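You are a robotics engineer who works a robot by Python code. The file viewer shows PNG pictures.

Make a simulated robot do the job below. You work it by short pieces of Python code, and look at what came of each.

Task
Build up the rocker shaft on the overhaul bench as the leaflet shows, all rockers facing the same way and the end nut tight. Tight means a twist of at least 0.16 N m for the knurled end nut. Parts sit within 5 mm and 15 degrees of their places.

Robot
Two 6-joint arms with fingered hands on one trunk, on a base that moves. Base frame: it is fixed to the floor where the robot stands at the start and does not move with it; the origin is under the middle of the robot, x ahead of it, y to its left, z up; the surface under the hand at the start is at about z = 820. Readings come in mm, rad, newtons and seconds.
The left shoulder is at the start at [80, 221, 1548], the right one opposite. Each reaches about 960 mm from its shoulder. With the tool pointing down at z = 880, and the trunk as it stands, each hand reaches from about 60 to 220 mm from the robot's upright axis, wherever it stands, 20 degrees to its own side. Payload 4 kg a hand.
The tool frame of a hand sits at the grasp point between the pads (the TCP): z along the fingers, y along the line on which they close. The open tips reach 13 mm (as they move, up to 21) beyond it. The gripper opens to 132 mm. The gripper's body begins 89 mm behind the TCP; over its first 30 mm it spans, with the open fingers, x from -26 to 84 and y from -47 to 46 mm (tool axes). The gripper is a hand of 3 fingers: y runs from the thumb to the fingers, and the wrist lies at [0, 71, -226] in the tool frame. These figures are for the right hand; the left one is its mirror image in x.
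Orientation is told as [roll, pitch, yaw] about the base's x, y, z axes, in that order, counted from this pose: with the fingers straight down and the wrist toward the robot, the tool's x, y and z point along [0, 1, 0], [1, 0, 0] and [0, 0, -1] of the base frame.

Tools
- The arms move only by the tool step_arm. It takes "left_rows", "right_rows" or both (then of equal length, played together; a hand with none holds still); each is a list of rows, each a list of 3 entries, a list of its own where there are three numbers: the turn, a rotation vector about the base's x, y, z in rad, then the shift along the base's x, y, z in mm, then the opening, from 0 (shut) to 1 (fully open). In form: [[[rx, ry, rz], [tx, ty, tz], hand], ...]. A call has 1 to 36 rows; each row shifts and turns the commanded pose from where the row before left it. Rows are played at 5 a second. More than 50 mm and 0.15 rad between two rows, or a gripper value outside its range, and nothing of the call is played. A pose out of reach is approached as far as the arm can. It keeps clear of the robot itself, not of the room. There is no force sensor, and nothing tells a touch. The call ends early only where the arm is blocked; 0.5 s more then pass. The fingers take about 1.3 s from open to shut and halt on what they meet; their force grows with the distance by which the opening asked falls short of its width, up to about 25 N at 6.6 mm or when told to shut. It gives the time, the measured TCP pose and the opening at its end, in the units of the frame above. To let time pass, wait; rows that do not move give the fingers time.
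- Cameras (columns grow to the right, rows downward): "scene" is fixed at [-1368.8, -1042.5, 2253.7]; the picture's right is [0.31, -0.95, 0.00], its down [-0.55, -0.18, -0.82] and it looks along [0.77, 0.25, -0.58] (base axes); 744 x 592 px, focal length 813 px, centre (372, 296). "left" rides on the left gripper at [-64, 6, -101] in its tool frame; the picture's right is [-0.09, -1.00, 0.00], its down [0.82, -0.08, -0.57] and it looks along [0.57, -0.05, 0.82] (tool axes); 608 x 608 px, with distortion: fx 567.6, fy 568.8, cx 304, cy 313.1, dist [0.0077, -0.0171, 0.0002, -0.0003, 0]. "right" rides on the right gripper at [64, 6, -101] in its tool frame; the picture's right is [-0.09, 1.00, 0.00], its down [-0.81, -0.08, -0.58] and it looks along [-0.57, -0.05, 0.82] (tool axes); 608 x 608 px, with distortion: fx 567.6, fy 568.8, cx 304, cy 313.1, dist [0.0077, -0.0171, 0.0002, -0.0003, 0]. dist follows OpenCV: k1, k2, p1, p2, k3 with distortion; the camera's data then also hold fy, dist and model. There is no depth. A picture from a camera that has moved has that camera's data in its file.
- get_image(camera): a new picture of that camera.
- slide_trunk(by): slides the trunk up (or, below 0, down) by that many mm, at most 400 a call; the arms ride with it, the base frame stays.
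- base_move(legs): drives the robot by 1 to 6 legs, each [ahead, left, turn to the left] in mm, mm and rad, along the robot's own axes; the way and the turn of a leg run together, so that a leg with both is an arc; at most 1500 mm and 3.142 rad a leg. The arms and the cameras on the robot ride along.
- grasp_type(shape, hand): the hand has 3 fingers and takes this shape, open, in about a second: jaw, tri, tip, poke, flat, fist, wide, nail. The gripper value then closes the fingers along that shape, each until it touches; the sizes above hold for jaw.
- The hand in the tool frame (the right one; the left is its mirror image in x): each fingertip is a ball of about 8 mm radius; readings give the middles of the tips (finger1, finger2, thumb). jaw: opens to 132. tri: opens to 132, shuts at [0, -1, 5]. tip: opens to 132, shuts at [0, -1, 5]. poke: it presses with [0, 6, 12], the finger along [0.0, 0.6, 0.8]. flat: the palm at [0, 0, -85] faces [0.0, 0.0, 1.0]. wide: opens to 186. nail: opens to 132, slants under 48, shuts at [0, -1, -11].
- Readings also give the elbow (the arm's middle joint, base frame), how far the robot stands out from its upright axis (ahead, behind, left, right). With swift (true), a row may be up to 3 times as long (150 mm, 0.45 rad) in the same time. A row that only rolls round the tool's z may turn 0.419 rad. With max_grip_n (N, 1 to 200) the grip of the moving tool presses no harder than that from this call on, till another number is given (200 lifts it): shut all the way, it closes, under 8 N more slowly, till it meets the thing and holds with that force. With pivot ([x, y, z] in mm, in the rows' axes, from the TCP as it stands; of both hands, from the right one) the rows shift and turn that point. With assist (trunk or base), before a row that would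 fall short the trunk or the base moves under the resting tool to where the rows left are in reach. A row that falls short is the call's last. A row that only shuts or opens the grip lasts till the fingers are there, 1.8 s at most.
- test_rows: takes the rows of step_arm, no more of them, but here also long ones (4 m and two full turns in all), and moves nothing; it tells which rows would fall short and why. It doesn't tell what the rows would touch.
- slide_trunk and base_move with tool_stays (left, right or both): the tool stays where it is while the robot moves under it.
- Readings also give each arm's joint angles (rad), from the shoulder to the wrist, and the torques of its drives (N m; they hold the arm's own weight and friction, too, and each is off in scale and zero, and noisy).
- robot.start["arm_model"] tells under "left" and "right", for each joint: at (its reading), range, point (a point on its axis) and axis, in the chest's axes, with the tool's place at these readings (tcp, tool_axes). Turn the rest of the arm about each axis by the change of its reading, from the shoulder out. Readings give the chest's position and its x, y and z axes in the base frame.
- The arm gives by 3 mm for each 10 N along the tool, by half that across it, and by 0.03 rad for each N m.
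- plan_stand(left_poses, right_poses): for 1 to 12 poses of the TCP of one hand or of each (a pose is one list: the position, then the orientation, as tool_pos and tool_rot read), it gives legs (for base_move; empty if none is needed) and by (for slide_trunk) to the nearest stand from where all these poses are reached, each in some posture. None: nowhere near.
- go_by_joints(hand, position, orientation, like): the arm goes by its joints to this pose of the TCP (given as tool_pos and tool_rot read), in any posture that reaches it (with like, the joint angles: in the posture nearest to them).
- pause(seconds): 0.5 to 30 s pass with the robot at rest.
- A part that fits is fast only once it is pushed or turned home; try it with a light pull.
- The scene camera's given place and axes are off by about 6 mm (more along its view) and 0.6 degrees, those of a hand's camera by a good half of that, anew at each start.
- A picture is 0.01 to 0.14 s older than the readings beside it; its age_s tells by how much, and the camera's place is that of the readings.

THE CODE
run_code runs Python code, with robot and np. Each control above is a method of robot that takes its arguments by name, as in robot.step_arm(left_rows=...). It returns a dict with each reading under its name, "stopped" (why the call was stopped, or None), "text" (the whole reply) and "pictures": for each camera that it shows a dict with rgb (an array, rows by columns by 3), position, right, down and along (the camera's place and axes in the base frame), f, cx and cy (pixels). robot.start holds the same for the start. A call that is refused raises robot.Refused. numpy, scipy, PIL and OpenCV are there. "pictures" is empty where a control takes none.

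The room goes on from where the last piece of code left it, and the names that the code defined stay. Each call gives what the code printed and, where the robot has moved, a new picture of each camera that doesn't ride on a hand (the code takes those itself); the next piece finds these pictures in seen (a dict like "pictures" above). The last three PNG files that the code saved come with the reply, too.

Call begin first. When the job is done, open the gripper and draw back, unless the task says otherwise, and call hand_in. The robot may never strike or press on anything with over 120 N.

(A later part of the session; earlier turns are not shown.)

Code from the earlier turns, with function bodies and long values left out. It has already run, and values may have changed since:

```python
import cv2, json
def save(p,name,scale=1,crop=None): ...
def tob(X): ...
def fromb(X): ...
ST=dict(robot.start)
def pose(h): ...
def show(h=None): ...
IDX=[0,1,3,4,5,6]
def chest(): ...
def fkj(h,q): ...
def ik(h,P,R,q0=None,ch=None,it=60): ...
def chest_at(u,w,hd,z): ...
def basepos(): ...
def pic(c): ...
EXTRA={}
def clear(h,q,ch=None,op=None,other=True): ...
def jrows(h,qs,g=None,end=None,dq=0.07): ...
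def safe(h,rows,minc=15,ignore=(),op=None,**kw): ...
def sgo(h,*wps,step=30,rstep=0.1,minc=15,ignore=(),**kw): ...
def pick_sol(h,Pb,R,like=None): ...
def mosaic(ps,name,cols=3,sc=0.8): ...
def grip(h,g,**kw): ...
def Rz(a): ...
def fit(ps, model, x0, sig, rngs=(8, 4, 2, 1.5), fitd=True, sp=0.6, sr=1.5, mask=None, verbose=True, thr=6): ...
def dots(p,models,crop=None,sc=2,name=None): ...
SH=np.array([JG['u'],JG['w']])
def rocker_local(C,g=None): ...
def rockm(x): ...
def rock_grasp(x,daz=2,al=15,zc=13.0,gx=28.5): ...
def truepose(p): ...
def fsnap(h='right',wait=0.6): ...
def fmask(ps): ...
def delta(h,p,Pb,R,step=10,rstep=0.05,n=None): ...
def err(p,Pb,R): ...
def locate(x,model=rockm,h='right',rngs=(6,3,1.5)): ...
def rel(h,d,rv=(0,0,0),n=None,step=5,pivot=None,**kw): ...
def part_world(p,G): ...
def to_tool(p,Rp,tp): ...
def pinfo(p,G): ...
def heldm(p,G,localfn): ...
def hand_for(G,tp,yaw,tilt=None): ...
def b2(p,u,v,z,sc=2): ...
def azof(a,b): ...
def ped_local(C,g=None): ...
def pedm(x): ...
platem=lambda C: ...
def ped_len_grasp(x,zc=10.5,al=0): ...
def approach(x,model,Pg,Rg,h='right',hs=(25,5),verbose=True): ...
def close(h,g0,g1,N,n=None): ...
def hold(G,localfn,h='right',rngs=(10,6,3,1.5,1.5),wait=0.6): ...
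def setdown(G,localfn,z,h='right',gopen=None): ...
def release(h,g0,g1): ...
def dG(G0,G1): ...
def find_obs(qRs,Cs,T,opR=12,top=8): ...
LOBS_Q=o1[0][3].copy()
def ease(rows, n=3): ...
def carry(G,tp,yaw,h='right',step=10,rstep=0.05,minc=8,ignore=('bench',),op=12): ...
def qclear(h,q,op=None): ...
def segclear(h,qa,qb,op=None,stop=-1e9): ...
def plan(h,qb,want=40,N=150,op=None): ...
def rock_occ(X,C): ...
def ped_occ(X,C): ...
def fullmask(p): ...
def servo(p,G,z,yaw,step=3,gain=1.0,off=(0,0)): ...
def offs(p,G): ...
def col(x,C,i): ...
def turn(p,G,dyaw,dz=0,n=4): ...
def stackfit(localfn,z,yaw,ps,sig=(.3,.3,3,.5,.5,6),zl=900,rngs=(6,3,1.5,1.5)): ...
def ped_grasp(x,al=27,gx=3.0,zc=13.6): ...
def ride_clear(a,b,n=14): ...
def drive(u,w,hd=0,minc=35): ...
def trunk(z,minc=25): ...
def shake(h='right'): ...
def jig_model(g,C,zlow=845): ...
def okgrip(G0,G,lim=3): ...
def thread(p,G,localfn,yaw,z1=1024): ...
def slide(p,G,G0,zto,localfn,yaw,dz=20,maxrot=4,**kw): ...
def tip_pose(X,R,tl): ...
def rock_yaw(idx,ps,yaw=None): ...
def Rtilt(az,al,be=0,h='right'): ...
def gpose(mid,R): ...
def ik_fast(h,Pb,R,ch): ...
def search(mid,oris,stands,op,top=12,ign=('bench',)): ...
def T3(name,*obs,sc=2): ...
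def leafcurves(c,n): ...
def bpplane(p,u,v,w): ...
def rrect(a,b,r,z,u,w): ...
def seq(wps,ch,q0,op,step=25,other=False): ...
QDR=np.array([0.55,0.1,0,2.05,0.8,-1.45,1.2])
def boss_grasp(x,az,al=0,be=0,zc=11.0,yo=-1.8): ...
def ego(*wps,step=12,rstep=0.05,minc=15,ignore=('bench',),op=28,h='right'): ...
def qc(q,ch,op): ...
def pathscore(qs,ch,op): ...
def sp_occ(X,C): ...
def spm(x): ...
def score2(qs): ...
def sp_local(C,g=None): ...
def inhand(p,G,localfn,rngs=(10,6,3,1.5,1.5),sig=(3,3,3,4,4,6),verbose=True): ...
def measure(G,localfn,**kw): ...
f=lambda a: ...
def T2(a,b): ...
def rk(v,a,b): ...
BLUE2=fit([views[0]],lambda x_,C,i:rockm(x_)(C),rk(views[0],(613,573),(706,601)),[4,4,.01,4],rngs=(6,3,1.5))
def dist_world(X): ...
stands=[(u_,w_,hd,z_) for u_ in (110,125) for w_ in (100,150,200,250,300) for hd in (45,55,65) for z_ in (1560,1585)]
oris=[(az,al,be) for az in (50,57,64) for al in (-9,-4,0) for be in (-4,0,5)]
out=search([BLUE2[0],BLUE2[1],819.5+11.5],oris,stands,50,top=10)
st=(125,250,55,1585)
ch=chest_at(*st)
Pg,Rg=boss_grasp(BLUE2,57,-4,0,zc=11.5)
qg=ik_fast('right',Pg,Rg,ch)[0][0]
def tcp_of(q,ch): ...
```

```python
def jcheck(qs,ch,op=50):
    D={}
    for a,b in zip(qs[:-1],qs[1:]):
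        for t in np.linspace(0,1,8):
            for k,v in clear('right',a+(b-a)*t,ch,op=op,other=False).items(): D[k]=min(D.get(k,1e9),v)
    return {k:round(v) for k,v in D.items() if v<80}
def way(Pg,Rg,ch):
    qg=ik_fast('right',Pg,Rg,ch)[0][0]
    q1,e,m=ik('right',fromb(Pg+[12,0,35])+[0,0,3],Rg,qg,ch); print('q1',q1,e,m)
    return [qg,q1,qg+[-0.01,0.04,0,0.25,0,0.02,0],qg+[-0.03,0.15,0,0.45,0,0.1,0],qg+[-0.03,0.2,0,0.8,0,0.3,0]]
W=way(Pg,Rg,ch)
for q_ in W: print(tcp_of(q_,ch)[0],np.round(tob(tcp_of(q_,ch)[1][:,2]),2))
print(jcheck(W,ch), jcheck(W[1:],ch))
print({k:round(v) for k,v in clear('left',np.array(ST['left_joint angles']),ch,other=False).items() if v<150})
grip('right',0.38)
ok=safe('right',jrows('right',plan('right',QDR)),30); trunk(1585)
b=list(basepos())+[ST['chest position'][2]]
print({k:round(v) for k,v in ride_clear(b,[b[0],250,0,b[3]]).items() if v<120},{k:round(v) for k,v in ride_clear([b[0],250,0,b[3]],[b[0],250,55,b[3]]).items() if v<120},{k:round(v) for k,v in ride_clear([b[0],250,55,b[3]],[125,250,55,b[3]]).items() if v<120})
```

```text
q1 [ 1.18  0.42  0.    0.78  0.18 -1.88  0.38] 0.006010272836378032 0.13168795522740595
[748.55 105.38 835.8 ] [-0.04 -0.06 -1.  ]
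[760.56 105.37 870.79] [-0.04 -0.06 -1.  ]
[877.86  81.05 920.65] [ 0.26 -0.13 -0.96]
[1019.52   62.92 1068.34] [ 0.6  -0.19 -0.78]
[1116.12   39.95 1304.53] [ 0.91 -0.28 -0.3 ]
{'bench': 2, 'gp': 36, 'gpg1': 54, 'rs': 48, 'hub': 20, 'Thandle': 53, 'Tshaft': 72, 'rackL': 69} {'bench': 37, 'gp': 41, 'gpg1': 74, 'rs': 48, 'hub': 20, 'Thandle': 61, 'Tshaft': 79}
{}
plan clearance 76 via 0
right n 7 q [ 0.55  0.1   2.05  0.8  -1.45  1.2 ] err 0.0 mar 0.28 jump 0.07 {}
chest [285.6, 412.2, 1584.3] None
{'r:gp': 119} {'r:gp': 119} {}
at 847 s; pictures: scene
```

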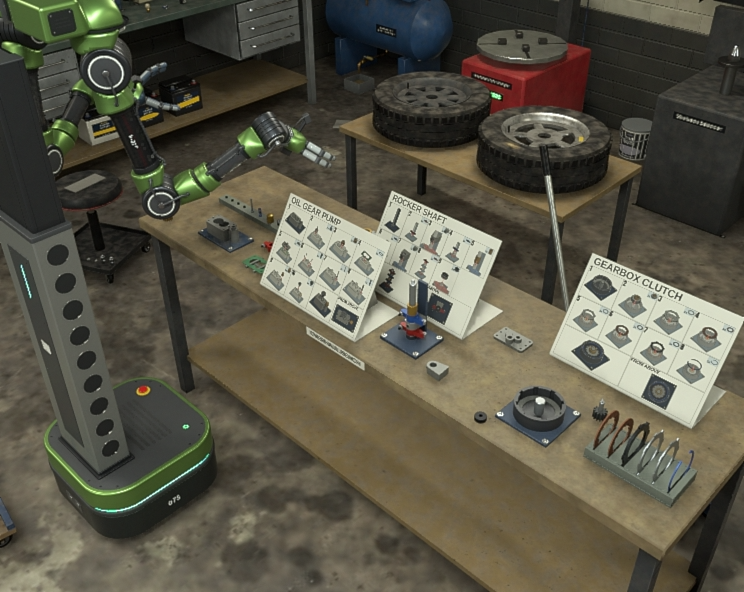

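```python
drive(66,250,55)
drive(120,250,55)
ch=chest()
out=search([BLUE2[0],BLUE2[1],819.5+11.5],[(az,al,be) for az in (52,57,62) for al in (-9,-4,0) for be in (-6,-3,0)],[tuple(basepos())+(ST['chest position'][2],)],50,top=6)
print(tob(ST['chest position']))
```

```text
{}
base [ 71.2 246.1  55.5] None
{}
base [112.1 248.4  55.7] None
32 gp (np.float64(112.08195427202102), np.float64(248.40822354858662), np.float64(55.748793466229095), 1585.1) (62, -4, -3) [ 1.17  0.47  0.58  0.12 -1.69  0.29] 0.31
31 gp (np.float64(112.08195427202102), np.float64(248.40822354858662), np.float64(55.748793466229095), 1585.1) (57, -4, -3) [ 1.19  0.47  0.58  0.16 -1.68  0.35] 0.32
29 gp (np.float64(112.08195427202102), np.float64(248.40822354858662), np.float64(55.748793466229095), 1585.1) (52, -4, -3) [ 1.2   0.47  0.59  0.21 -1.67  0.42] 0.33
29 gp (np.float64(112.08195427202102), np.float64(248.40822354858662), np.float64(55.748793466229095), 1585.1) (52, -9, -6) [ 1.15  0.45  0.61  0.15 -1.66  0.51] 0.35
28 gp (np.float64(112.08195427202102), np.float64(248.40822354858662), np.float64(55.748793466229095), 1585.1) (57, -9, -6) [ 1.14  0.45  0.62  0.1  -1.67  0.44] 0.33
27 gp (np.float64(112.08195427202102), np.float64(248.40822354858662), np.float64(55.748793466229095), 1585.1) (62, -9, -6) [ 1.13  0.44  0.63  0.06 -1.69  0.37] 0.32
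[ 117.57  250.64 1585.1 ]
at 853 s; pictures: scene
```

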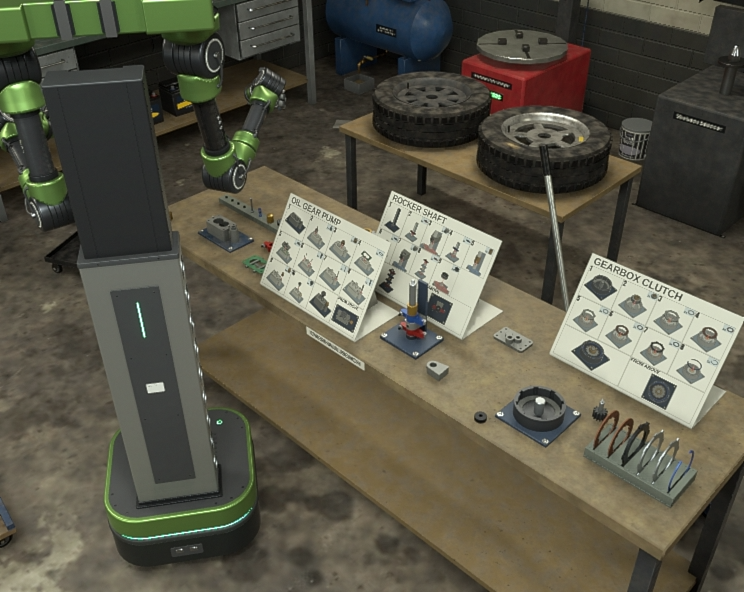

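```python
ORI=(58,-4,-2)
Pg,Rg=boss_grasp(BLUE2,*ORI,zc=11.5); ch=chest()
def way(Pg,Rg,ch):
    qg=ik_fast('right',Pg,Rg,ch)[0][0]
    q1,e,m=ik('right',fromb(Pg+[12,0,35])+[0,0,3],Rg,qg,ch); print('q1',q1,e,m)
    return [qg,q1,qg+[-0.0,-0.06,0,0.40,0,-0.12,0],qg+[-0.03,0.0,0,0.65,0,-0.12,0],qg+[-0.05,0.05,0,0.95,0,-0.1,0]]
W=way(Pg,Rg,ch)
for q_ in W: print(q_,tcp_of(q_,ch)[0],np.round(tob(tcp_of(q_,ch)[1][:,2]),2))
D1=jcheck(W[1:],ch); print(jcheck(W[:2],ch), D1)
if min(D1.values())>25:
    ok=safe('right',jrows('right',plan('right',W[4],want=50)),35)
    if ok: ok=safe('right',jrows('right',[W[3],W[2]],dq=0.05),25)
    p=fsnap('right'); show('right'); save(p,'a.png',1.2)
```

```text
q1 [ 1.19  0.41  0.    0.8   0.16 -1.86  0.36] 0.0042874514408340805 0.15078185729383997
[ 1.19  0.46  0.    0.6   0.15 -1.71  0.33] [748.29 105.42 835.83] [-0.01 -0.08 -1.  ]
[ 1.19  0.41  0.    0.8   0.16 -1.86  0.36] [760.29 105.42 870.82] [-0.01 -0.08 -1.  ]
[ 1.19  0.4   0.    1.    0.15 -1.83  0.33] [829.12  88.06 920.56] [ 0.21 -0.12 -0.97]
[ 1.16  0.46  0.    1.25  0.15 -1.83  0.33] [ 935.51   82.69 1044.69] [ 0.49 -0.16 -0.85]
[ 1.14  0.51  0.    1.55  0.15 -1.81  0.33] [1006.57   82.42 1209.45] [ 0.77 -0.2  -0.61]
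{'bench': 2, 'gp': 30, 'gpg1': 52, 'rs': 55, 'hub': 39, 'Thandle': 49, 'Tshaft': 66, 'rackL': 69} {'bench': 37, 'gp': 40, 'gpg1': 72, 'rs': 55, 'hub': 30, 'Thandle': 57, 'Tshaft': 80}
plan clearance 120 via 0
right n 13 q [ 1.14  0.51  1.55  0.15 -1.81  0.33] err 0.0 mar 0.20 jump 0.07 {}
right n 12 q [ 1.19  0.4   1.    0.15 -1.83  0.33] err 0.0 mar 0.18 jump 0.05 {'hub': 43, 'gp': 55}
right pos [ 778.4 -300.5  918.9] bench [830.    85.44 918.9 ] rot [0.007, -0.243, -1.017] open 49.0 q [1.203, 0.391, 0.0, 1.007, 0.148, -1.827, 0.319]
t 860.2 stopped None base [212.3, 170.6, 0.502] chest [219.3, 169.5, 1584.2]
at 860 s; pictures: scene, a.png
```

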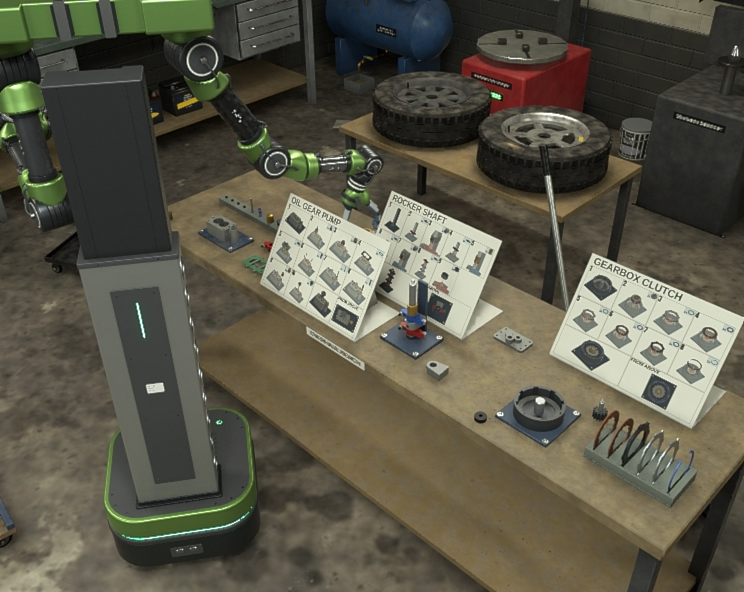

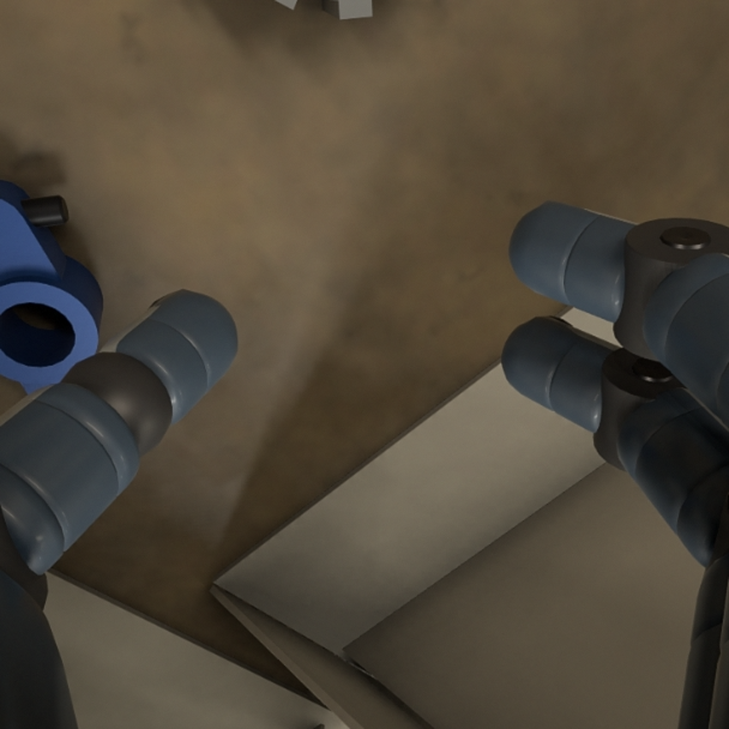

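```python
ok=safe('right',jrows('right',[W[1]],dq=0.03),22)
if ok:
    p=fsnap('right')
    x=fit([p],lambda x_,C,i:rockm(x_)(C),np.array(BLUE2),[4,4,.01,3],rngs=(14,7,3,1.5),mask=fmask([p]))
    dots(p,[rockm(x)],sc=1.2,name='b.png')
    Pg,Rg=boss_grasp(x,*ORI,zc=11.5)
    ok=sgo('right',(Pg+[1,0,24],Rg),step=5,ignore=('bench',),minc=20)
if ok:
    p=approach(x,rockm,Pg,Rg,hs=(24,8))
    G=to_tool(p,Rz(np.radians(x[3])),x[:3]); print('tips',np.round((p['tips']-G[1])@G[0],1).tolist())
    dots(p,[rockm(x)],sc=1.2,name='a.png')
    print({k:round(v) for k,v in clear('right',np.array(ST['right_joint angles'])).items() if v<60})
```

```text
right n 8 q [ 1.19  0.41  0.8   0.16 -1.86  0.36] err 0.0 mar 0.15 jump 0.03 {'hub': 31, 'bench': 35, 'gp': 39, 'rs': 54, 'Thandle': 56}
fit n 144 med px 0.11 x [ 750.14  104.12  819.5  -122.66] sd [0.6  0.6  0.01 0.1 ]
right n 4 q [ 1.19  0.39  0.81  0.16 -1.84  0.36] err 0.0 mar 0.15 jump 0.01 {'bench': 26, 'gp': 29, 'hub': 41, 'Thandle': 50, 'rs': 57, 'gpg1': 60}
d [-0.13  0.06 -0.91  0.81 -0.63 -0.86] err (array([-0.57,  0.5 , -7.77]), array([ 0.18, -0.19,  0.03]))
d [ 0.81 -1.48 -0.98  0.17 -0.25 -0.53] err (array([-0.13,  0.4 ,  0.52]), array([-0.18,  0.02,  0.04]))
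tips [[-12.3, 31.1, 11.5], [11.6, 30.8, 11.8], [0.7, -36.1, 10.6]]
{'bench': 0, 'gp': 27, 'gpg1': 50, 'rs': 52, 'hub': 45, 'Thandle': 50}
at 868 s; pictures: scene, b.png, a.png
```

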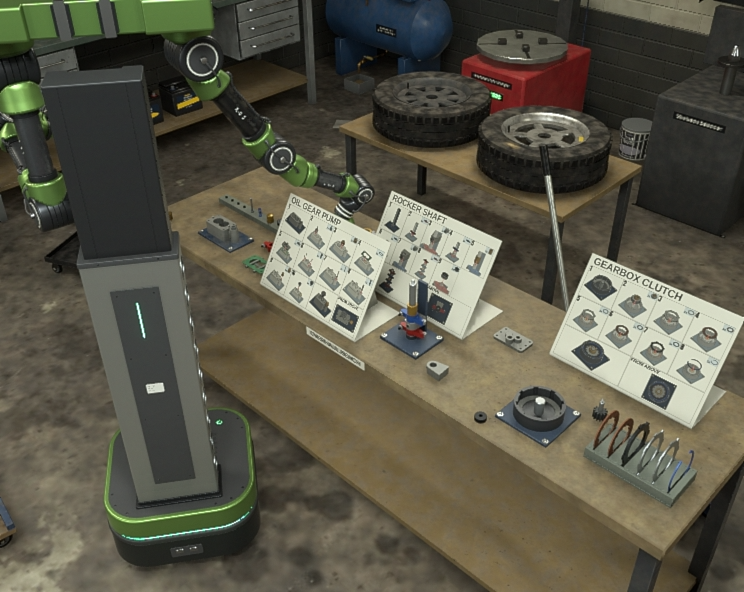

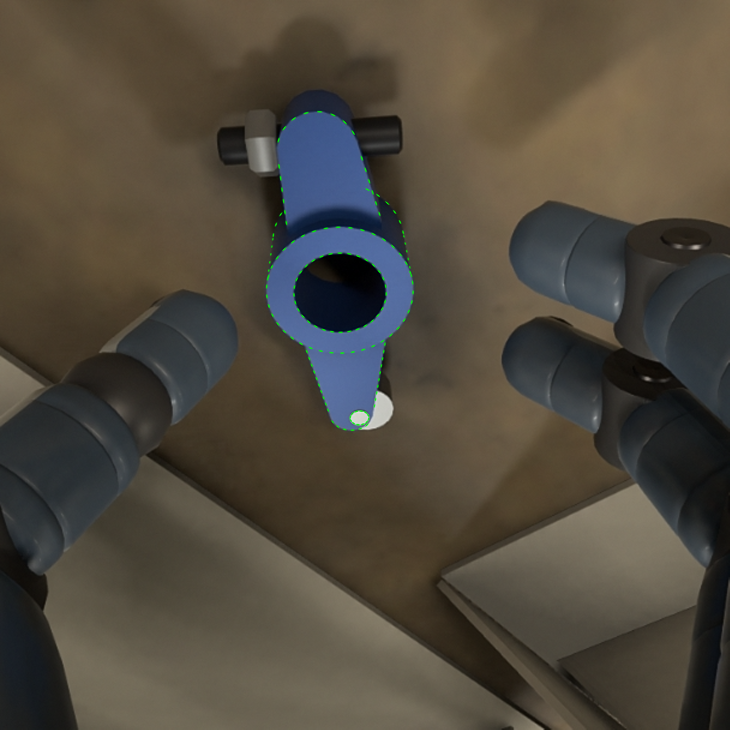

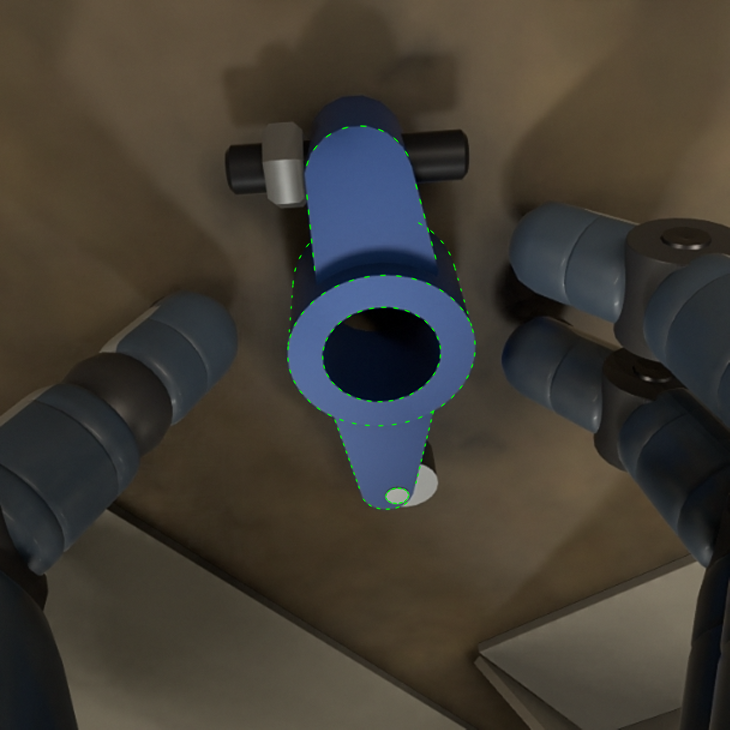

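```python
close('right',0.38,0.16,18)
p,G=hold(G,rocker_local); G0=G
ok=ego((Pg+[3,0,15],Rg),step=5,minc=20)
p,G=hold(G,rocker_local); print(dG(G0,G))
if ok and okgrip(G0,G):
    G0=G
    for q_ in W[1:]:
        ok=safe('right',ease(jrows('right',[q_],dq=0.03)),20,('bench',),op=28)
        if not ok: break
        p,G=hold(G,rocker_local); print(dG(G0,G))
        if not okgrip(G0,G): print('grip changed'); break
dots(p,[heldm(p,G,rocker_local)],sc=1.2,name='a.png')
```

```text
part at [749.39 104.71 820.65] yaw -122.4 tilt(u,w) [ 1.07 -0.01] | n 130 open 28.1 tips [[-11.9, 19.0, 10.6], [11.9, 17.5, 11.2], [0.3, -22.0, 11.3]]
right n 8 q [ 1.19  0.42  0.73  0.16 -1.79  0.35] err 0.0 mar 0.21 jump 0.03 {'bench': 3, 'gp': 28, 'hub': 43, 'Thandle': 49, 'rs': 54, 'gpg1': 55}
part at [753.13 103.78 835.15] yaw -122.4 tilt(u,w) [1.35 0.22] | n 140 open 28.1 tips [[-11.9, 18.9, 10.8], [11.9, 17.5, 11.2], [0.3, -22.0, 11.3]]
in-hand change: rot [-0.07 -0.36 -0.01] deg, shift [ 0.08 -0.01 -0.05]
right n 7 q [ 1.19  0.41  0.8   0.16 -1.86  0.36] err 0.1 mar 0.15 jump 0.02 {'bench': 18, 'gp': 31, 'hub': 42, 'Thandle': 51, 'rs': 53}
part at [763.59 105.57 852.69] yaw -122.5 tilt(u,w) [1.09 0.58] | n 137 open 28.1 tips [[-11.9, 18.9, 10.8], [11.9, 17.5, 11.2], [0.2, -22.0, 11.3]]
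in-hand change: rot [-0.   -0.03  0.  ] deg, shift [ 0.01 -0.   -0.01]
right n 11 q [ 1.19  0.4   1.    0.15 -1.83  0.33] err 0.0 mar 0.16 jump 0.03 {'hub': 30, 'bench': 36, 'gp': 39, 'rs': 55, 'Thandle': 57}
part at [833.31  86.54 903.16] yaw -121.1 tilt(u,w) [-11.72   2.95] | n 133 open 27.3 tips [[-12.4, 17.9, 11.8], [12.1, 17.4, 13.5], [-0.2, -21.8, 11.5]]
in-hand change: rot [0.95 0.35 0.08] deg, shift [-0.   -0.28 -0.22]
right n 13 q [ 1.16  0.46  1.25  0.15 -1.83  0.33] err 0.1 mar 0.17 jump 0.03 {'hub': 42, 'gp': 55}
part at [ 948.7    81.72 1031.18] yaw -117.2 tilt(u,w) [-28.41   5.55] | n 130 open 27.3 tips [[-12.4, 17.9, 11.8], [12.2, 17.5, 13.5], [-0.2, -21.8, 11.5]]
in-hand change: rot [1.01 0.39 0.1 ] deg, shift [-0.05 -0.32 -0.18]
right n 14 q [ 1.14  0.51  1.55  0.15 -1.81  0.33] err 0.1 mar 0.18 jump 0.03 {}
part at [1019.9    80.1  1198.17] yaw -112.1 tilt(u,w) [-44.16   7.85] | n 130 open 27.1 tips [[-12.3, 18.0, 11.7], [12.2, 17.5, 13.4], [-0.2, -21.7, 11.6]]
in-hand change: rot [1.11 0.38 0.15] deg, shift [-0.06 -0.36 -0.17]
at 887 s; pictures: scene, a.png
```

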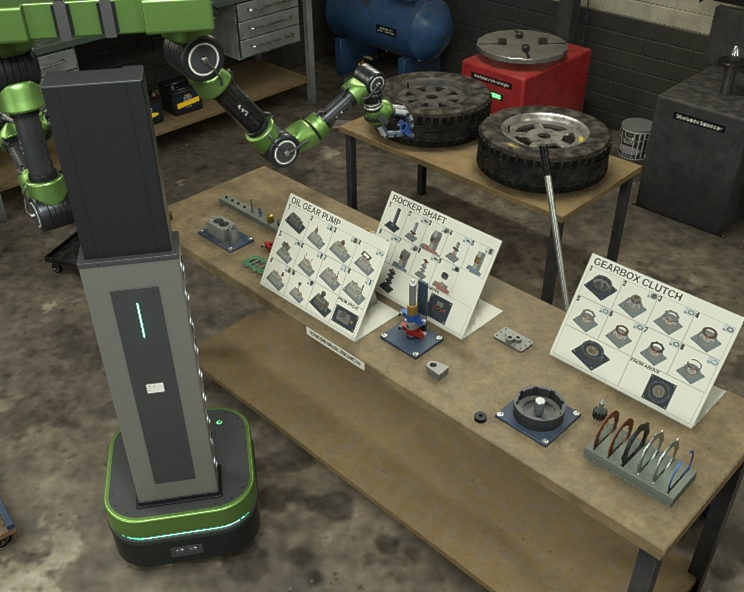

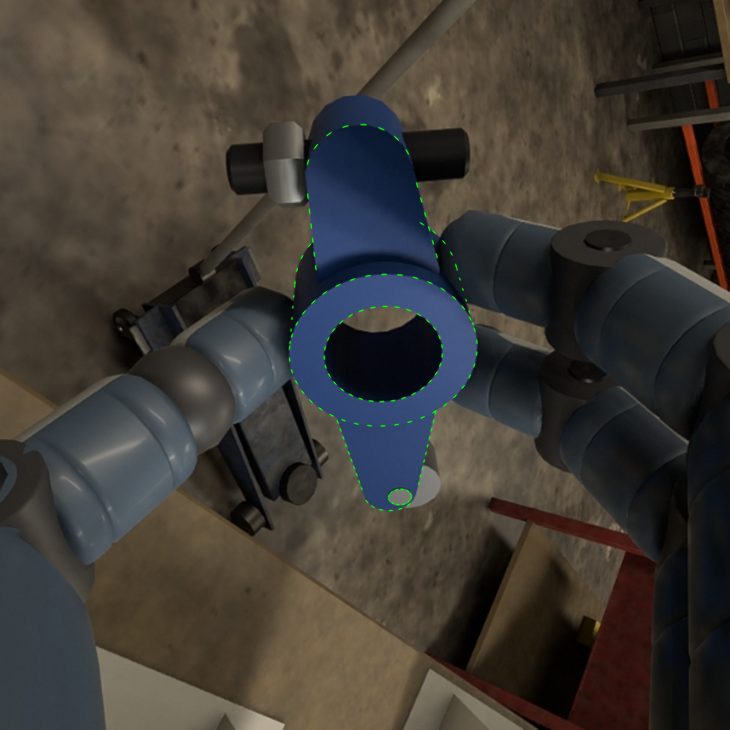

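```python
G0=G
QC=np.array([0.85,0.2,0,1.9,0.15,-1.8,0.33])
ok=safe('right',ease(jrows('right',[QC],dq=0.04)),40,op=28)
p,G=hold(G,rocker_local); print(dG(G0,G))
for hd in (55,30,0): print(hd,tcp_of(QC,chest_at(70,250,hd,1585))[0],tcp_of(QC,chest_at(70,-300,hd,1585))[0])
for st in [(112,-409,0,1585),(112,-409,0,1520),(60,-370,0,1585)]:
    ch=chest_at(*st)
    for yw in (-190,-170,-150,-135):
        Pt,Rt=hand_for(G,[670,-570,819.5],yw); S_=ik_fast('right',Pt,Rt,ch); S2_=ik_fast('right',Pt+[0,0,60],Rt,ch)
        print(st,yw,[(np.round(q_[IDX],2),round(m_,2),{k:round(v) for k,v in clear('right',q_,ch,op=50,other=False).items() if v<60}) for q_,m_ in S_],[round(m_,2) for q_,m_ in S2_])
```

```text
right n 13 q [ 0.85  0.2   1.9   0.15 -1.8   0.33] err 0.1 mar 0.20 jump 0.04 {}
part at [ 925.68  267.61 1170.3 ] yaw -94.5 tilt(u,w) [-46.27  -5.42] | n 126 open 27.1 tips [[-12.3, 18.0, 11.9], [12.3, 17.5, 13.5], [-0.2, -21.7, 11.6]]
in-hand change: rot [-0.11 -0.23  0.1 ] deg, shift [ 0.05 -0.04 -0.09]
55 [ 863.12  254.53 1179.46] [ 863.12 -295.47 1179.46]
30 [ 790.72  -81.08 1179.46] [ 790.72 -631.08 1179.46]
0 [ 528.62 -397.08 1179.46] [ 528.62 -947.08 1179.46]
(112, -409, 0, 1585) -190 [] [0.69]
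(112, -409, 0, 1585) -170 [] [0.52]
(112, -409, 0, 1585) -150 [] [0.39]
(112, -409, 0, 1585) -135 [] [0.32]
(112, -409, 0, 1520) -190 [(array([ 0.01,  0.33,  1.01,  0.69, -1.33,  1.59]), 0.67, {'bench': 1, 'rs': 60})] [0.52]
(112, -409, 0, 1520) -170 [(array([-0.  ,  0.41,  0.88,  0.65, -1.51,  1.3 ]), 0.5, {'bench': 1})] [0.33]
(112, -409, 0, 1520) -150 [(array([-0.02,  0.49,  0.76,  0.55, -1.64,  1.01]), 0.36, {'bench': 1, 'plate': 49})] [0.17]
(112, -409, 0, 1520) -135 [(array([-0.05,  0.55,  0.66,  0.45, -1.72,  0.8 ]), 0.29, {'bench': 1, 'plate': 36, 'ped1': 52})] [0.07]
(60, -370, 0, 1585) -190 [] [0.55]
(60, -370, 0, 1585) -170 [] []
(60, -370, 0, 1585) -150 [] []
(60, -370, 0, 1585) -135 [] []
at 891 s; pictures: scene
```

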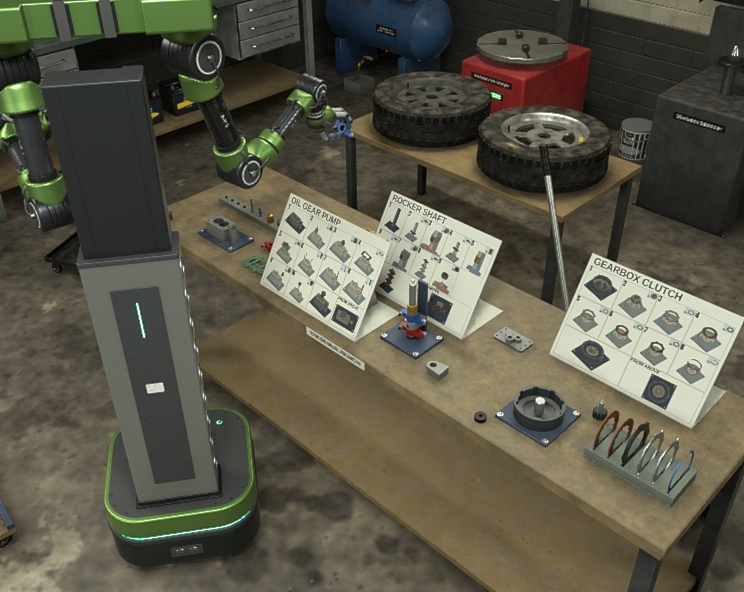

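```python
ok=drive(70,250,28)
QC2=QC.copy(); QC2[0]=0.2
if ok: ok=safe('right',ease(jrows('right',[QC2],dq=0.04)),40,op=28)
if ok: ok=drive(70,250,0)
p,G=hold(G,rocker_local); print(dG(G0,G))
if ok and okgrip(G0,G): ok=drive(70,-409,0)
p,G=hold(G,rocker_local); print(dG(G0,G))
```

```text
{'r:rs': 70}
base [ 75.9 248.9  27.6] None
right n 21 q [ 0.2   0.2   1.9   0.15 -1.8   0.33] err 0.1 mar 0.21 jump 0.04 {}
{'r:gp': 56}
base [ 66.4 252.9  -0.3] None
part at [ 719.69  -83.95 1170.13] yaw -113.1 tilt(u,w) [-45.11   9.47] | n 129 open 27.6 tips [[-12.2, 17.6, 12.4], [12.3, 17.7, 12.4], [-0.3, -22.2, 11.5]]
in-hand change: rot [-1.07  0.01  0.21] deg, shift [-0.01  0.26 -0.35]
{'r:gp': 57}
base [  69.4 -409.3   -1.2] None
part at [ 715.77 -748.83 1170.66] yaw -113.9 tilt(u,w) [-44.94  10.25] | n 130 open 27.5 tips [[-11.1, 18.2, 10.8], [12.3, 17.7, 12.4], [-0.2, -22.2, 11.5]]
in-hand change: rot [-1.06 -0.32  0.16] deg, shift [ 0.03  0.27 -0.38]
at 906 s; pictures: scene
```

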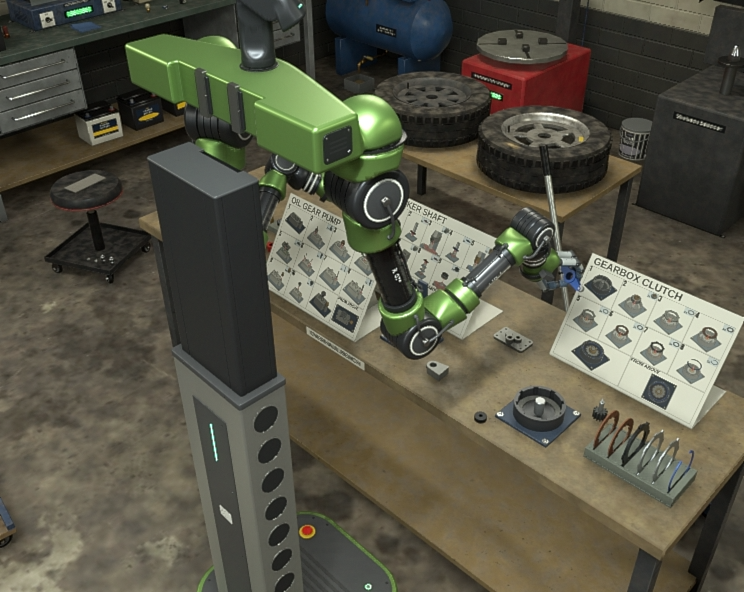

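```python
G0=G
ok=drive(114,-409,0); ok=ok and trunk(1520)
Pt,Rt=hand_for(G,[662,-570,819.5+70],-168); q=pick_sol('right',Pt,Rt); print(q)
ok=safe('right',ease(jrows('right',plan('right',q,op=28),end=(Pt,Rt),dq=0.04)),30,op=28)
p,G=hold(G,rocker_local); print(dG(G0,G))
if ok and okgrip(G0,G):
    ok=carry(G,[662,-570,819.5+10],-168,op=28)
    p,G,x=setdown(G,rocker_local,819.5); print(x)
dots(p,[heldm(p,G,rocker_local)],sc=1.2,name='a.png')
```

```text
{}
base [ 111.7 -405.4    0. ] None
chest [-81.8, -413.8, 1523.7] None
[-0.    0.32  0.    1.24  0.63 -1.72  1.43]
plan clearance 71 via 0
right n 33 q [-0.    0.32  1.24  0.63 -1.72  1.43] err 0.0 mar 0.22 jump 0.04 {}
part at [ 661.04 -570.1   888.55] yaw -167.9 tilt(u,w) [-0.36  0.78] | n 128 open 26.6 tips [[-11.0, 18.8, 10.7], [12.5, 17.4, 12.6], [-0.2, -21.7, 12.1]]
in-hand change: rot [0.94 0.03 0.1 ] deg, shift [-0.12 -0.34 -0.21]
right n 10 q [ 0.01  0.37  0.98  0.64 -1.57  1.3 ] err 0.1 mar 0.28 jump 0.05 {'bench': 12}
part at [ 661.95 -570.24  829.29] yaw -167.8 tilt(u,w) [-0.    0.47] | n 125 open 26.6 tips [[-11.0, 18.7, 10.7], [12.5, 17.4, 12.5], [-0.1, -21.7, 12.1]]
part at [ 661.49 -570.73  822.86] yaw -167.8 tilt(u,w) [-0.31 -0.69] | n 123 open 26.5 tips [[-11.0, 18.7, 10.8], [12.5, 17.4, 12.8], [-0.2, -21.7, 12.1]]
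part at [ 662.18 -570.08  819.81] yaw -167.7 tilt(u,w) [-0.06  0.04] | n 125 open 26.5 tips [[-10.9, 18.7, 10.4], [12.6, 17.3, 12.3], [-0.2, -21.8, 12.0]]
[ 662.18 -570.08  819.5  -167.71]
at 923 s; pictures: scene, a.png
```

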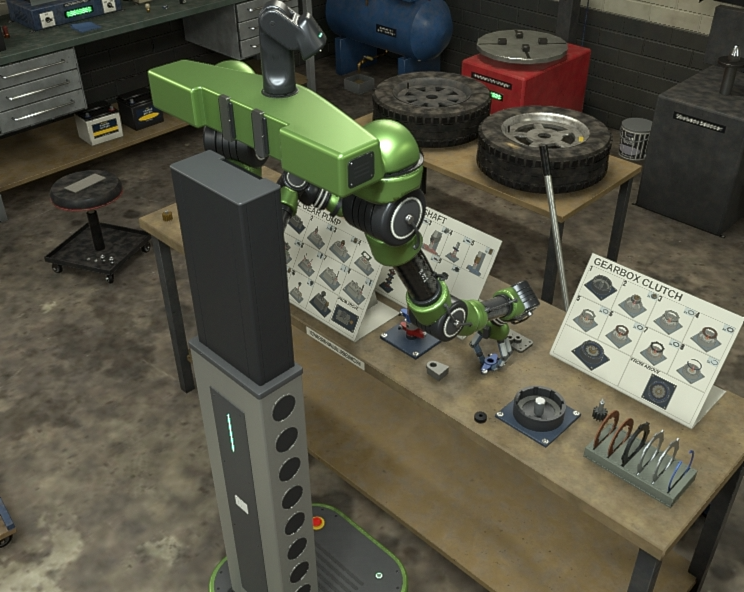

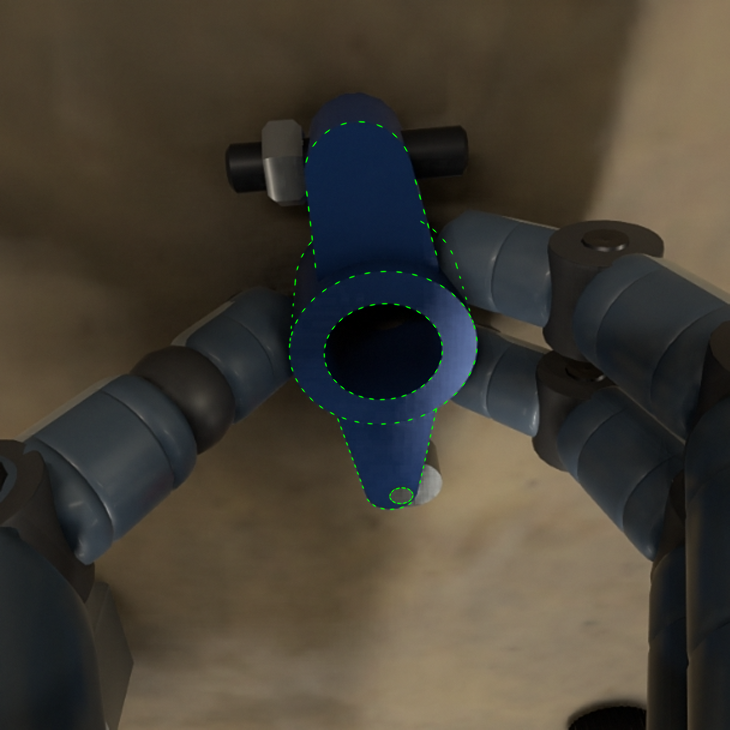

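```python
release('right',0.22,0.40)
ok=sgo('right',(tob(pose('right')[0])+[0,0,50],None),step=10,ignore=('bench',))
p=fsnap('right'); x=fit([p],lambda x_,C,i:rockm(x_)(C),np.array(x),[3,3,.01,3],rngs=(8,4,2,1.5),mask=fmask([p]))
BLUE2=x.copy(); EXTRA['blue2']=((658,-571),45,842)
Pg,Rg=rock_grasp(x,daz=2,al=11,zc=10.7,gx=26.5)
q=pick_sol('right',Pg+[0,0,110],Rg); print(q)
ok=sgo('right',(tob(pose('right')[0])+[0,0,40],None),step=15)
grip('right',0.27)
ok=ok and safe('right',jrows('right',plan('right',q),end=(Pg+[0,0,110],Rg)),25)
if ok:
    trunk(1500)
    ok2=safe('left',jrows('left',plan('left',LOBS_Q)),25)
    del EXTRA['blue2']
    ok=sgo('right',(Pg+[0,0,60],Rg),step=15)
    p=fsnap('right'); x=fit([p],lambda x_,C,i:rockm(x_)(C),np.array(x),[3,3,.01,3],rngs=(8,4,2,1.5),mask=fmask([p]))
    l=pic('left'); mosaic([dots(p,[rockm(x)],sc=1.2),cv2.resize(np.asarray(l['rgb']).astype('uint8'),None,fx=1.2,fy=1.2)],'a.png',2,1)
```

```text
right n 5 q [ 0.01  0.34  1.15  0.65 -1.68  1.37] err 0.0 mar 0.33 jump 0.05 {'bench': 11}
fit n 144 med px 0.12 x [ 662.29 -570.07  819.5  -167.65] sd [0.59 0.59 0.01 0.1 ]
[-0.27  0.05  0.    1.68 -0.7  -1.56 -1.54]
right n 3 q [ 0.01  0.31  1.3   0.66 -1.78  1.45] err 0.0 mar 0.22 jump 0.05 {'blue2': 43}
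plan clearance 58 via 0
right n 44 q [-0.27  0.05  1.68 -0.7  -1.56 -1.53] err 0.0 mar 0.23 jump 0.07 {'blue2': 58}
chest [-83.1, -412.1, 1499.8] None
plan clearance 42 via 1
left n 37 q [-0.99 -0.61  2.25 -1.52 -1.22 -1.66] err 0.0 mar 0.10 jump 0.07 {'gp': 42}
right n 2 q [-0.27  0.05  1.6  -0.7  -1.5  -1.49] err 0.0 mar 0.47 jump 0.05 {'bench': 59}
fit n 144 med px 0.12 x [ 661.84 -570.58  819.5  -167.6 ] sd [0.59 0.59 0.01 0.1 ]
at 951 s; pictures: scene, a.png
```

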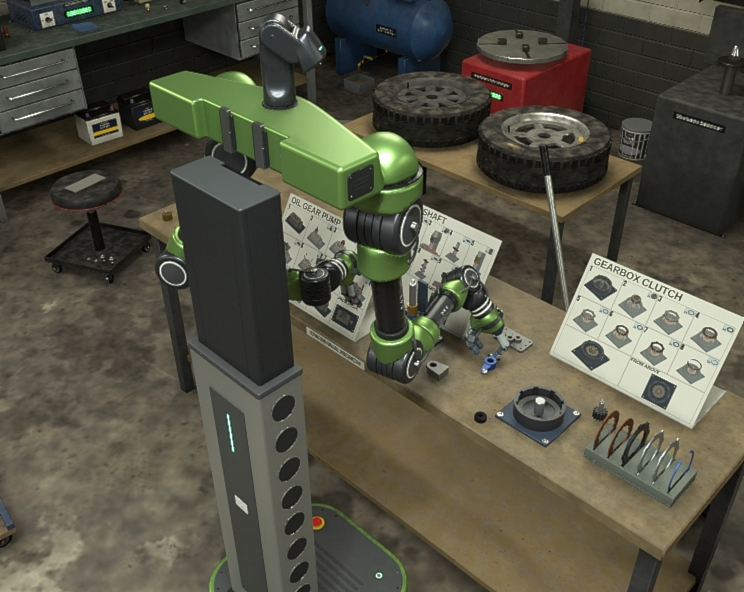

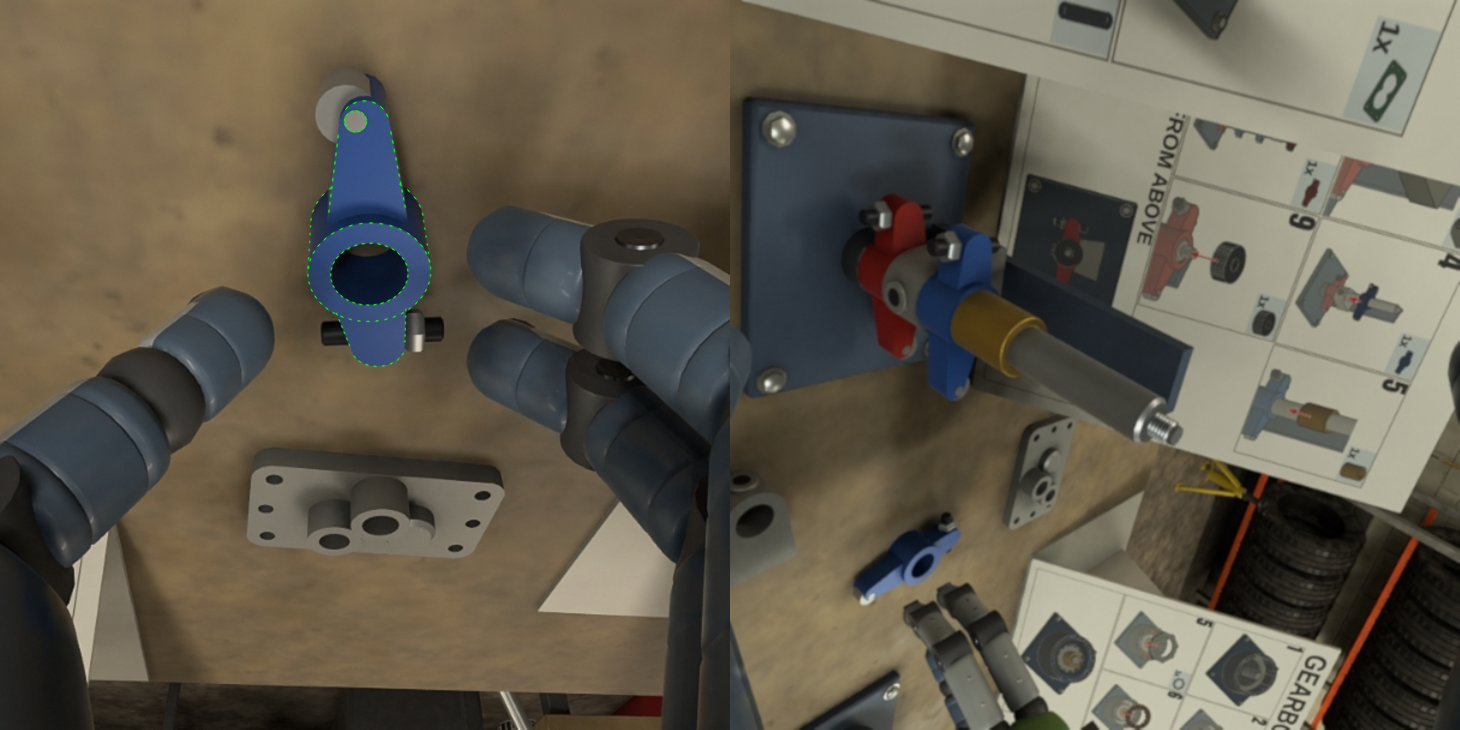

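```python
Pg,Rg=rock_grasp(x,daz=2,al=11,zc=10.7,gx=26.5)
ok=sgo('right',(Pg+[0,0,25],Rg),step=12,ignore=('bench',))
p=approach(x,rockm,Pg,Rg,hs=(25,5))
e=err(p,Pg,Rg)[0]
if abs(e[2])>0.7:
    rel('right',e*[0.4,0.4,0.6],n=1); p=locate(x)
G=to_tool(p,Rz(np.radians(x[3])),x[:3]); T_=(p['tips']-G[1])@G[0]; print('tips',np.round(T_,1).tolist())
if T_[1,2]<14.6 and T_[0,2]>7.5:
    close('right',0.27,0.06,18)
    p,G=hold(G,rocker_local); G0=G
    rel('right',[0,0,10],n=5)
    p,G=hold(G,rocker_local); print(dG(G0,G))
dots(p,[heldm(p,G,rocker_local)],sc=1.3,name='a.png')
```

```text
right n 3 q [-0.26  0.06  1.49 -0.71 -1.42 -1.42] err 0.0 mar 0.53 jump 0.04 {'bench': 24, 'ped1': 48}
d [ 0.07  0.1  -0.6  -0.08  0.58  1.13] err (array([ 0.24, -0.32, -5.25]), array([ 0.17,  0.33, -0.  ]))
d [-0.6  -0.31  0.3   0.   -0.54 -0.13] err (array([ 0.02, -0.9 , -1.46]), array([-0.24, -0.16, -0.05]))
tips [[38.8, -26.1, 9.7], [15.2, -26.5, 13.3], [25.9, 26.4, 12.0]]
part at [ 663.93 -571.79  820.92] yaw -171.4 tilt(u,w) [-0.51  2.25] | n 122 open 20.5 tips [[41.4, -12.6, 10.4], [17.5, -15.1, 14.0], [26.9, 13.5, 14.3]]
part at [ 663.13 -571.87  829.37] yaw -170.9 tilt(u,w) [1.6  1.41] | n 119 open 18.6 tips [[40.1, -11.9, 10.0], [17.6, -14.7, 14.3], [26.5, 14.3, 13.4]]
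in-hand change: rot [-1.16 -1.98  0.61] deg, shift [ 0.33 -0.07 -1.46]
at 963 s; pictures: scene, a.png
```

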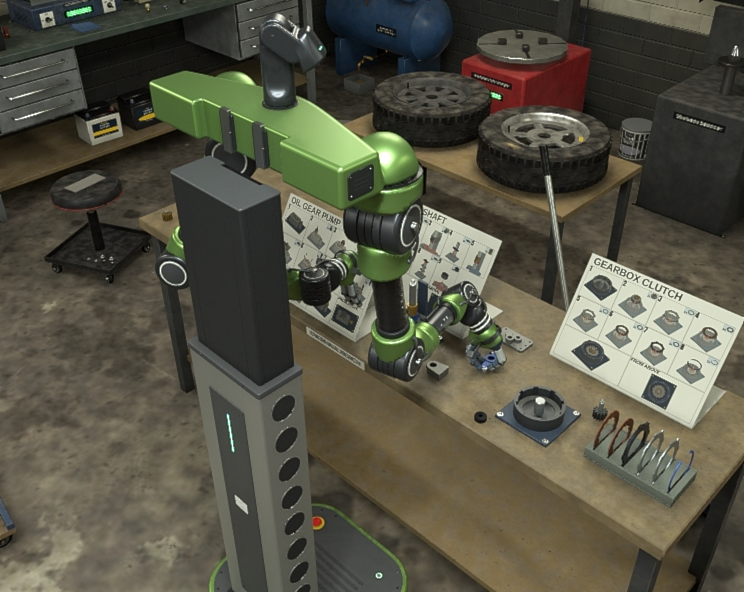

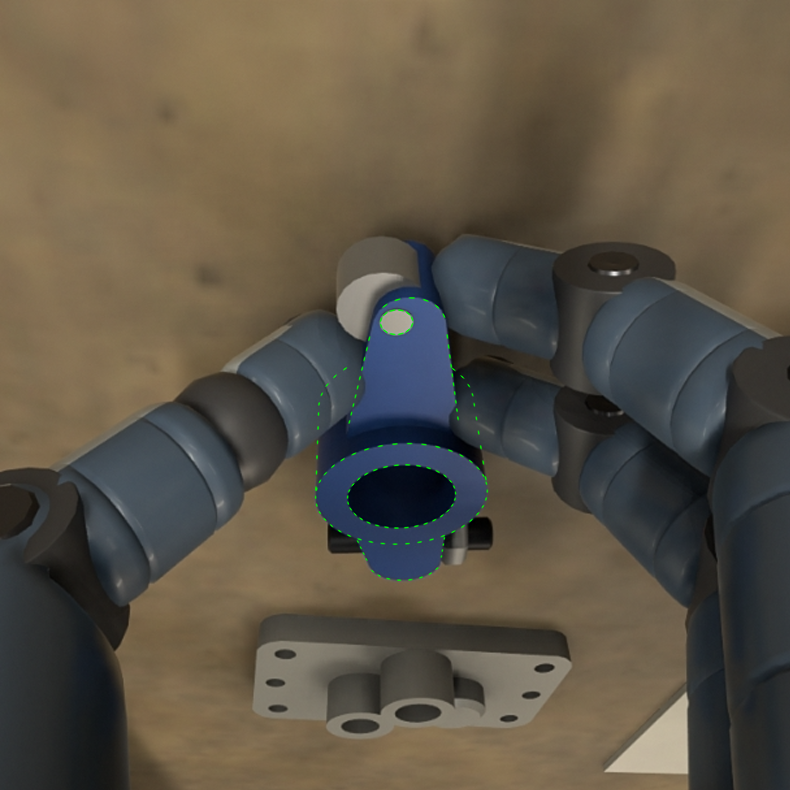

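```python
G0=G
shake(); p,G=hold(G,rocker_local); print(dG(G0,G))
ok=okgrip(G0,G)
if ok:
    ok=carry(G,[660,-545,842],-135); p,G=hold(G,rocker_local); print(dG(G0,G))
    ok=ok and okgrip(G0,G)
if ok:
    ok=carry(G,[645,-500,865],-108); p,G=hold(G,rocker_local); print(dG(G0,G))
dots(p,[heldm(p,G,rocker_local)],sc=1.3,name='a.png')
```

```text
part at [ 664.89 -572.09  827.23] yaw -170.8 tilt(u,w) [1.76 0.87] | n 116 open 18.0 tips [[40.1, -11.9, 9.9], [17.7, -14.7, 14.2], [26.6, 14.2, 13.7]]
in-hand change: rot [-0.61 -0.04  0.03] deg, shift [-0.03 -0.12 -0.11]
right n 17 q [-0.17 -0.02  1.57 -0.47 -0.98 -2.04] err 0.1 mar 0.63 jump 0.06 {'bench': 9, 'ped1': 44}
part at [ 659.52 -543.81  843.48] yaw -134.9 tilt(u,w) [ 0.12 -0.16] | n 126 open 18.0 tips [[40.2, -11.9, 10.0], [17.8, -14.7, 14.3], [26.7, 14.2, 13.8]]
in-hand change: rot [-0.72 -0.13  0.05] deg, shift [-0.1  -0.15 -0.25]
right n 14 q [-0.17 -0.02  1.64 -0.11 -0.91 -2.63] err 0.1 mar 0.37 jump 0.06 {'bench': 24, 'ped1': 49}
part at [ 644.45 -499.45  866.04] yaw -108.6 tilt(u,w) [-0.36  0.03] | n 118 open 17.8 tips [[40.5, -11.6, 9.9], [17.8, -14.7, 14.4], [26.6, 14.3, 13.8]]
in-hand change: rot [-0.42  0.38 -0.31] deg, shift [-0.21 -0.01 -0.08]
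at 974 s; pictures: scene, a.png
```

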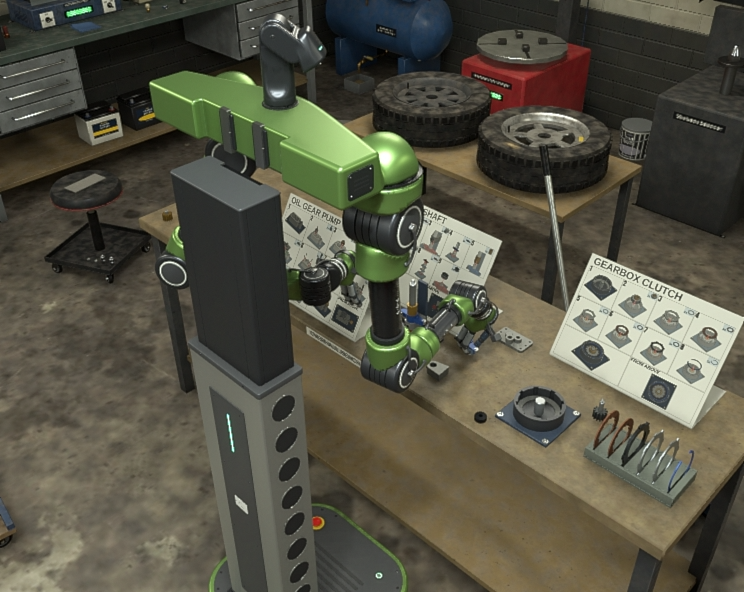

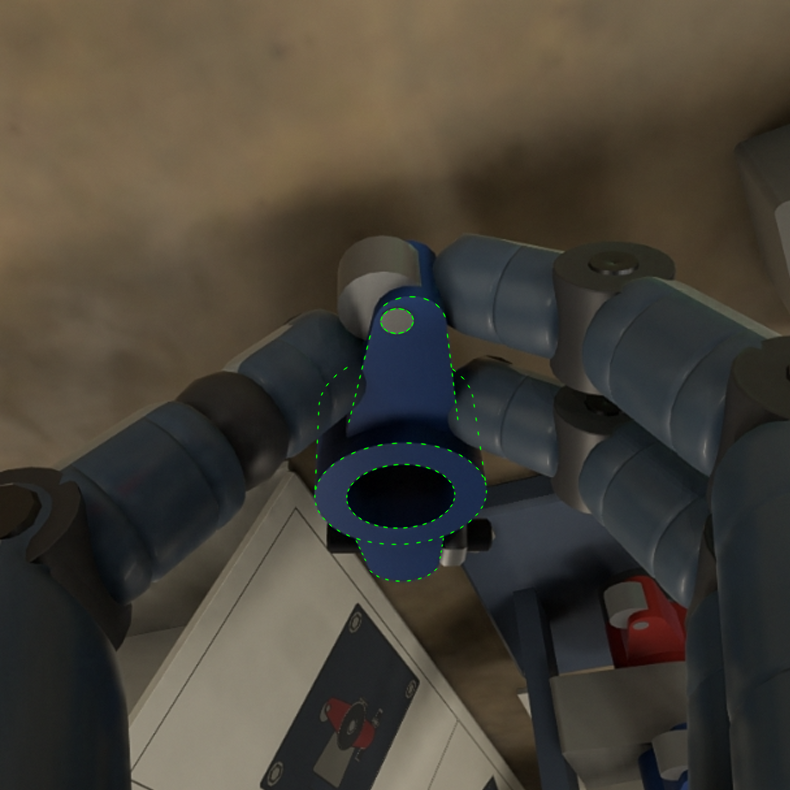

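```python
G0=G; Y2=-101
for yw in (-101,-98,-92,-89):
    Pt,Rt=hand_for(G,[SH[0],SH[1],948],yw); q_=pick_sol('right',Pt,Rt)
    print(yw,q_[6],[{k:round(v,1) for k,v in clear('right',q_,op=o_).items() if v<15} for o_ in (18,34)])
for tp_,yw in [([628,-475,940],-103),([615,-440,1040],Y2)]:
    ok=carry(G,tp_,yw)
    if not ok: break
    p,G=hold(G,rocker_local); print(dG(G0,G))
    if not okgrip(G0,G): print('grip changed'); ok=False; break
if ok:
    ok=carry(G,[SH[0],SH[1],1038],Y2,step=8)
    p,G=measure(G,rocker_local); print(dG(G0,G), ST['right_opening'])
```

```text
-101 -2.3766019743515376 [{'shaft': 7.2, 'post': 9.3, 'stack': 10.6}, {'shaft': 13.9, 'post': 7.2, 'stack': 12.6}]
-98 -2.4420594932069934 [{'shaft': 7.2, 'post': 7.1, 'stack': 10.5}, {'shaft': 13.9, 'post': 5.1, 'stack': 12.1}]
-92 -2.575638110881551 [{'shaft': 7.2, 'post': 2.9, 'stack': 10.5}, {'shaft': 13.9, 'post': 1.0, 'stack': 11.0}]
-89 -2.6432272918934396 [{'shaft': 7.2, 'post': 0.7, 'stack': 10.5}, {'shaft': 13.9, 'post': -1.1, 'stack': 10.7}]
right n 12 q [-0.22 -0.03  1.86 -0.07 -1.13 -2.7 ] err 0.0 mar 0.30 jump 0.03 {'bench': 48, 'ped1': 51}
part at [ 628.42 -475.56  938.98] yaw -103.0 tilt(u,w) [-0.25 -0.01] | n 117 open 17.8 tips [[40.4, -11.6, 9.7], [17.7, -14.7, 14.3], [26.5, 14.3, 13.7]]
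in-hand change: rot [-0.01 -0.15  0.03] deg, shift [0.14 0.01 0.04]
right n 15 q [-0.31  0.05  2.08 -0.1  -1.43 -2.67] err 0.0 mar 0.30 jump 0.03 {}
part at [ 614.6  -440.08 1038.59] yaw -101.0 tilt(u,w) [0.33 0.27] | n 115 open 17.8 tips [[40.4, -11.6, 9.7], [17.8, -14.7, 14.3], [26.5, 14.3, 13.7]]
in-hand change: rot [-0.   -0.31  0.05] deg, shift [ 0.13  0.02 -0.03]
right n 17 q [-0.57  0.12  1.99 -0.26 -1.44 -2.45] err 0.1 mar 0.33 jump 0.02 {'shaft': 23, 'post': 50}
off shaft [-0.12  1.49] z 1039.04 yaw -100.2 tilt [-0.14  0.03] | n [172, 231] tips [[40.2, -11.7, 9.4], [17.6, -14.7, 14.1], [26.4, 14.2, 13.5]]
in-hand change: rot [-0.1  -0.65  0.21] deg, shift [ 0.39 -0.04  0.02] 17.8
at 986 s; pictures: scene, a.png
```

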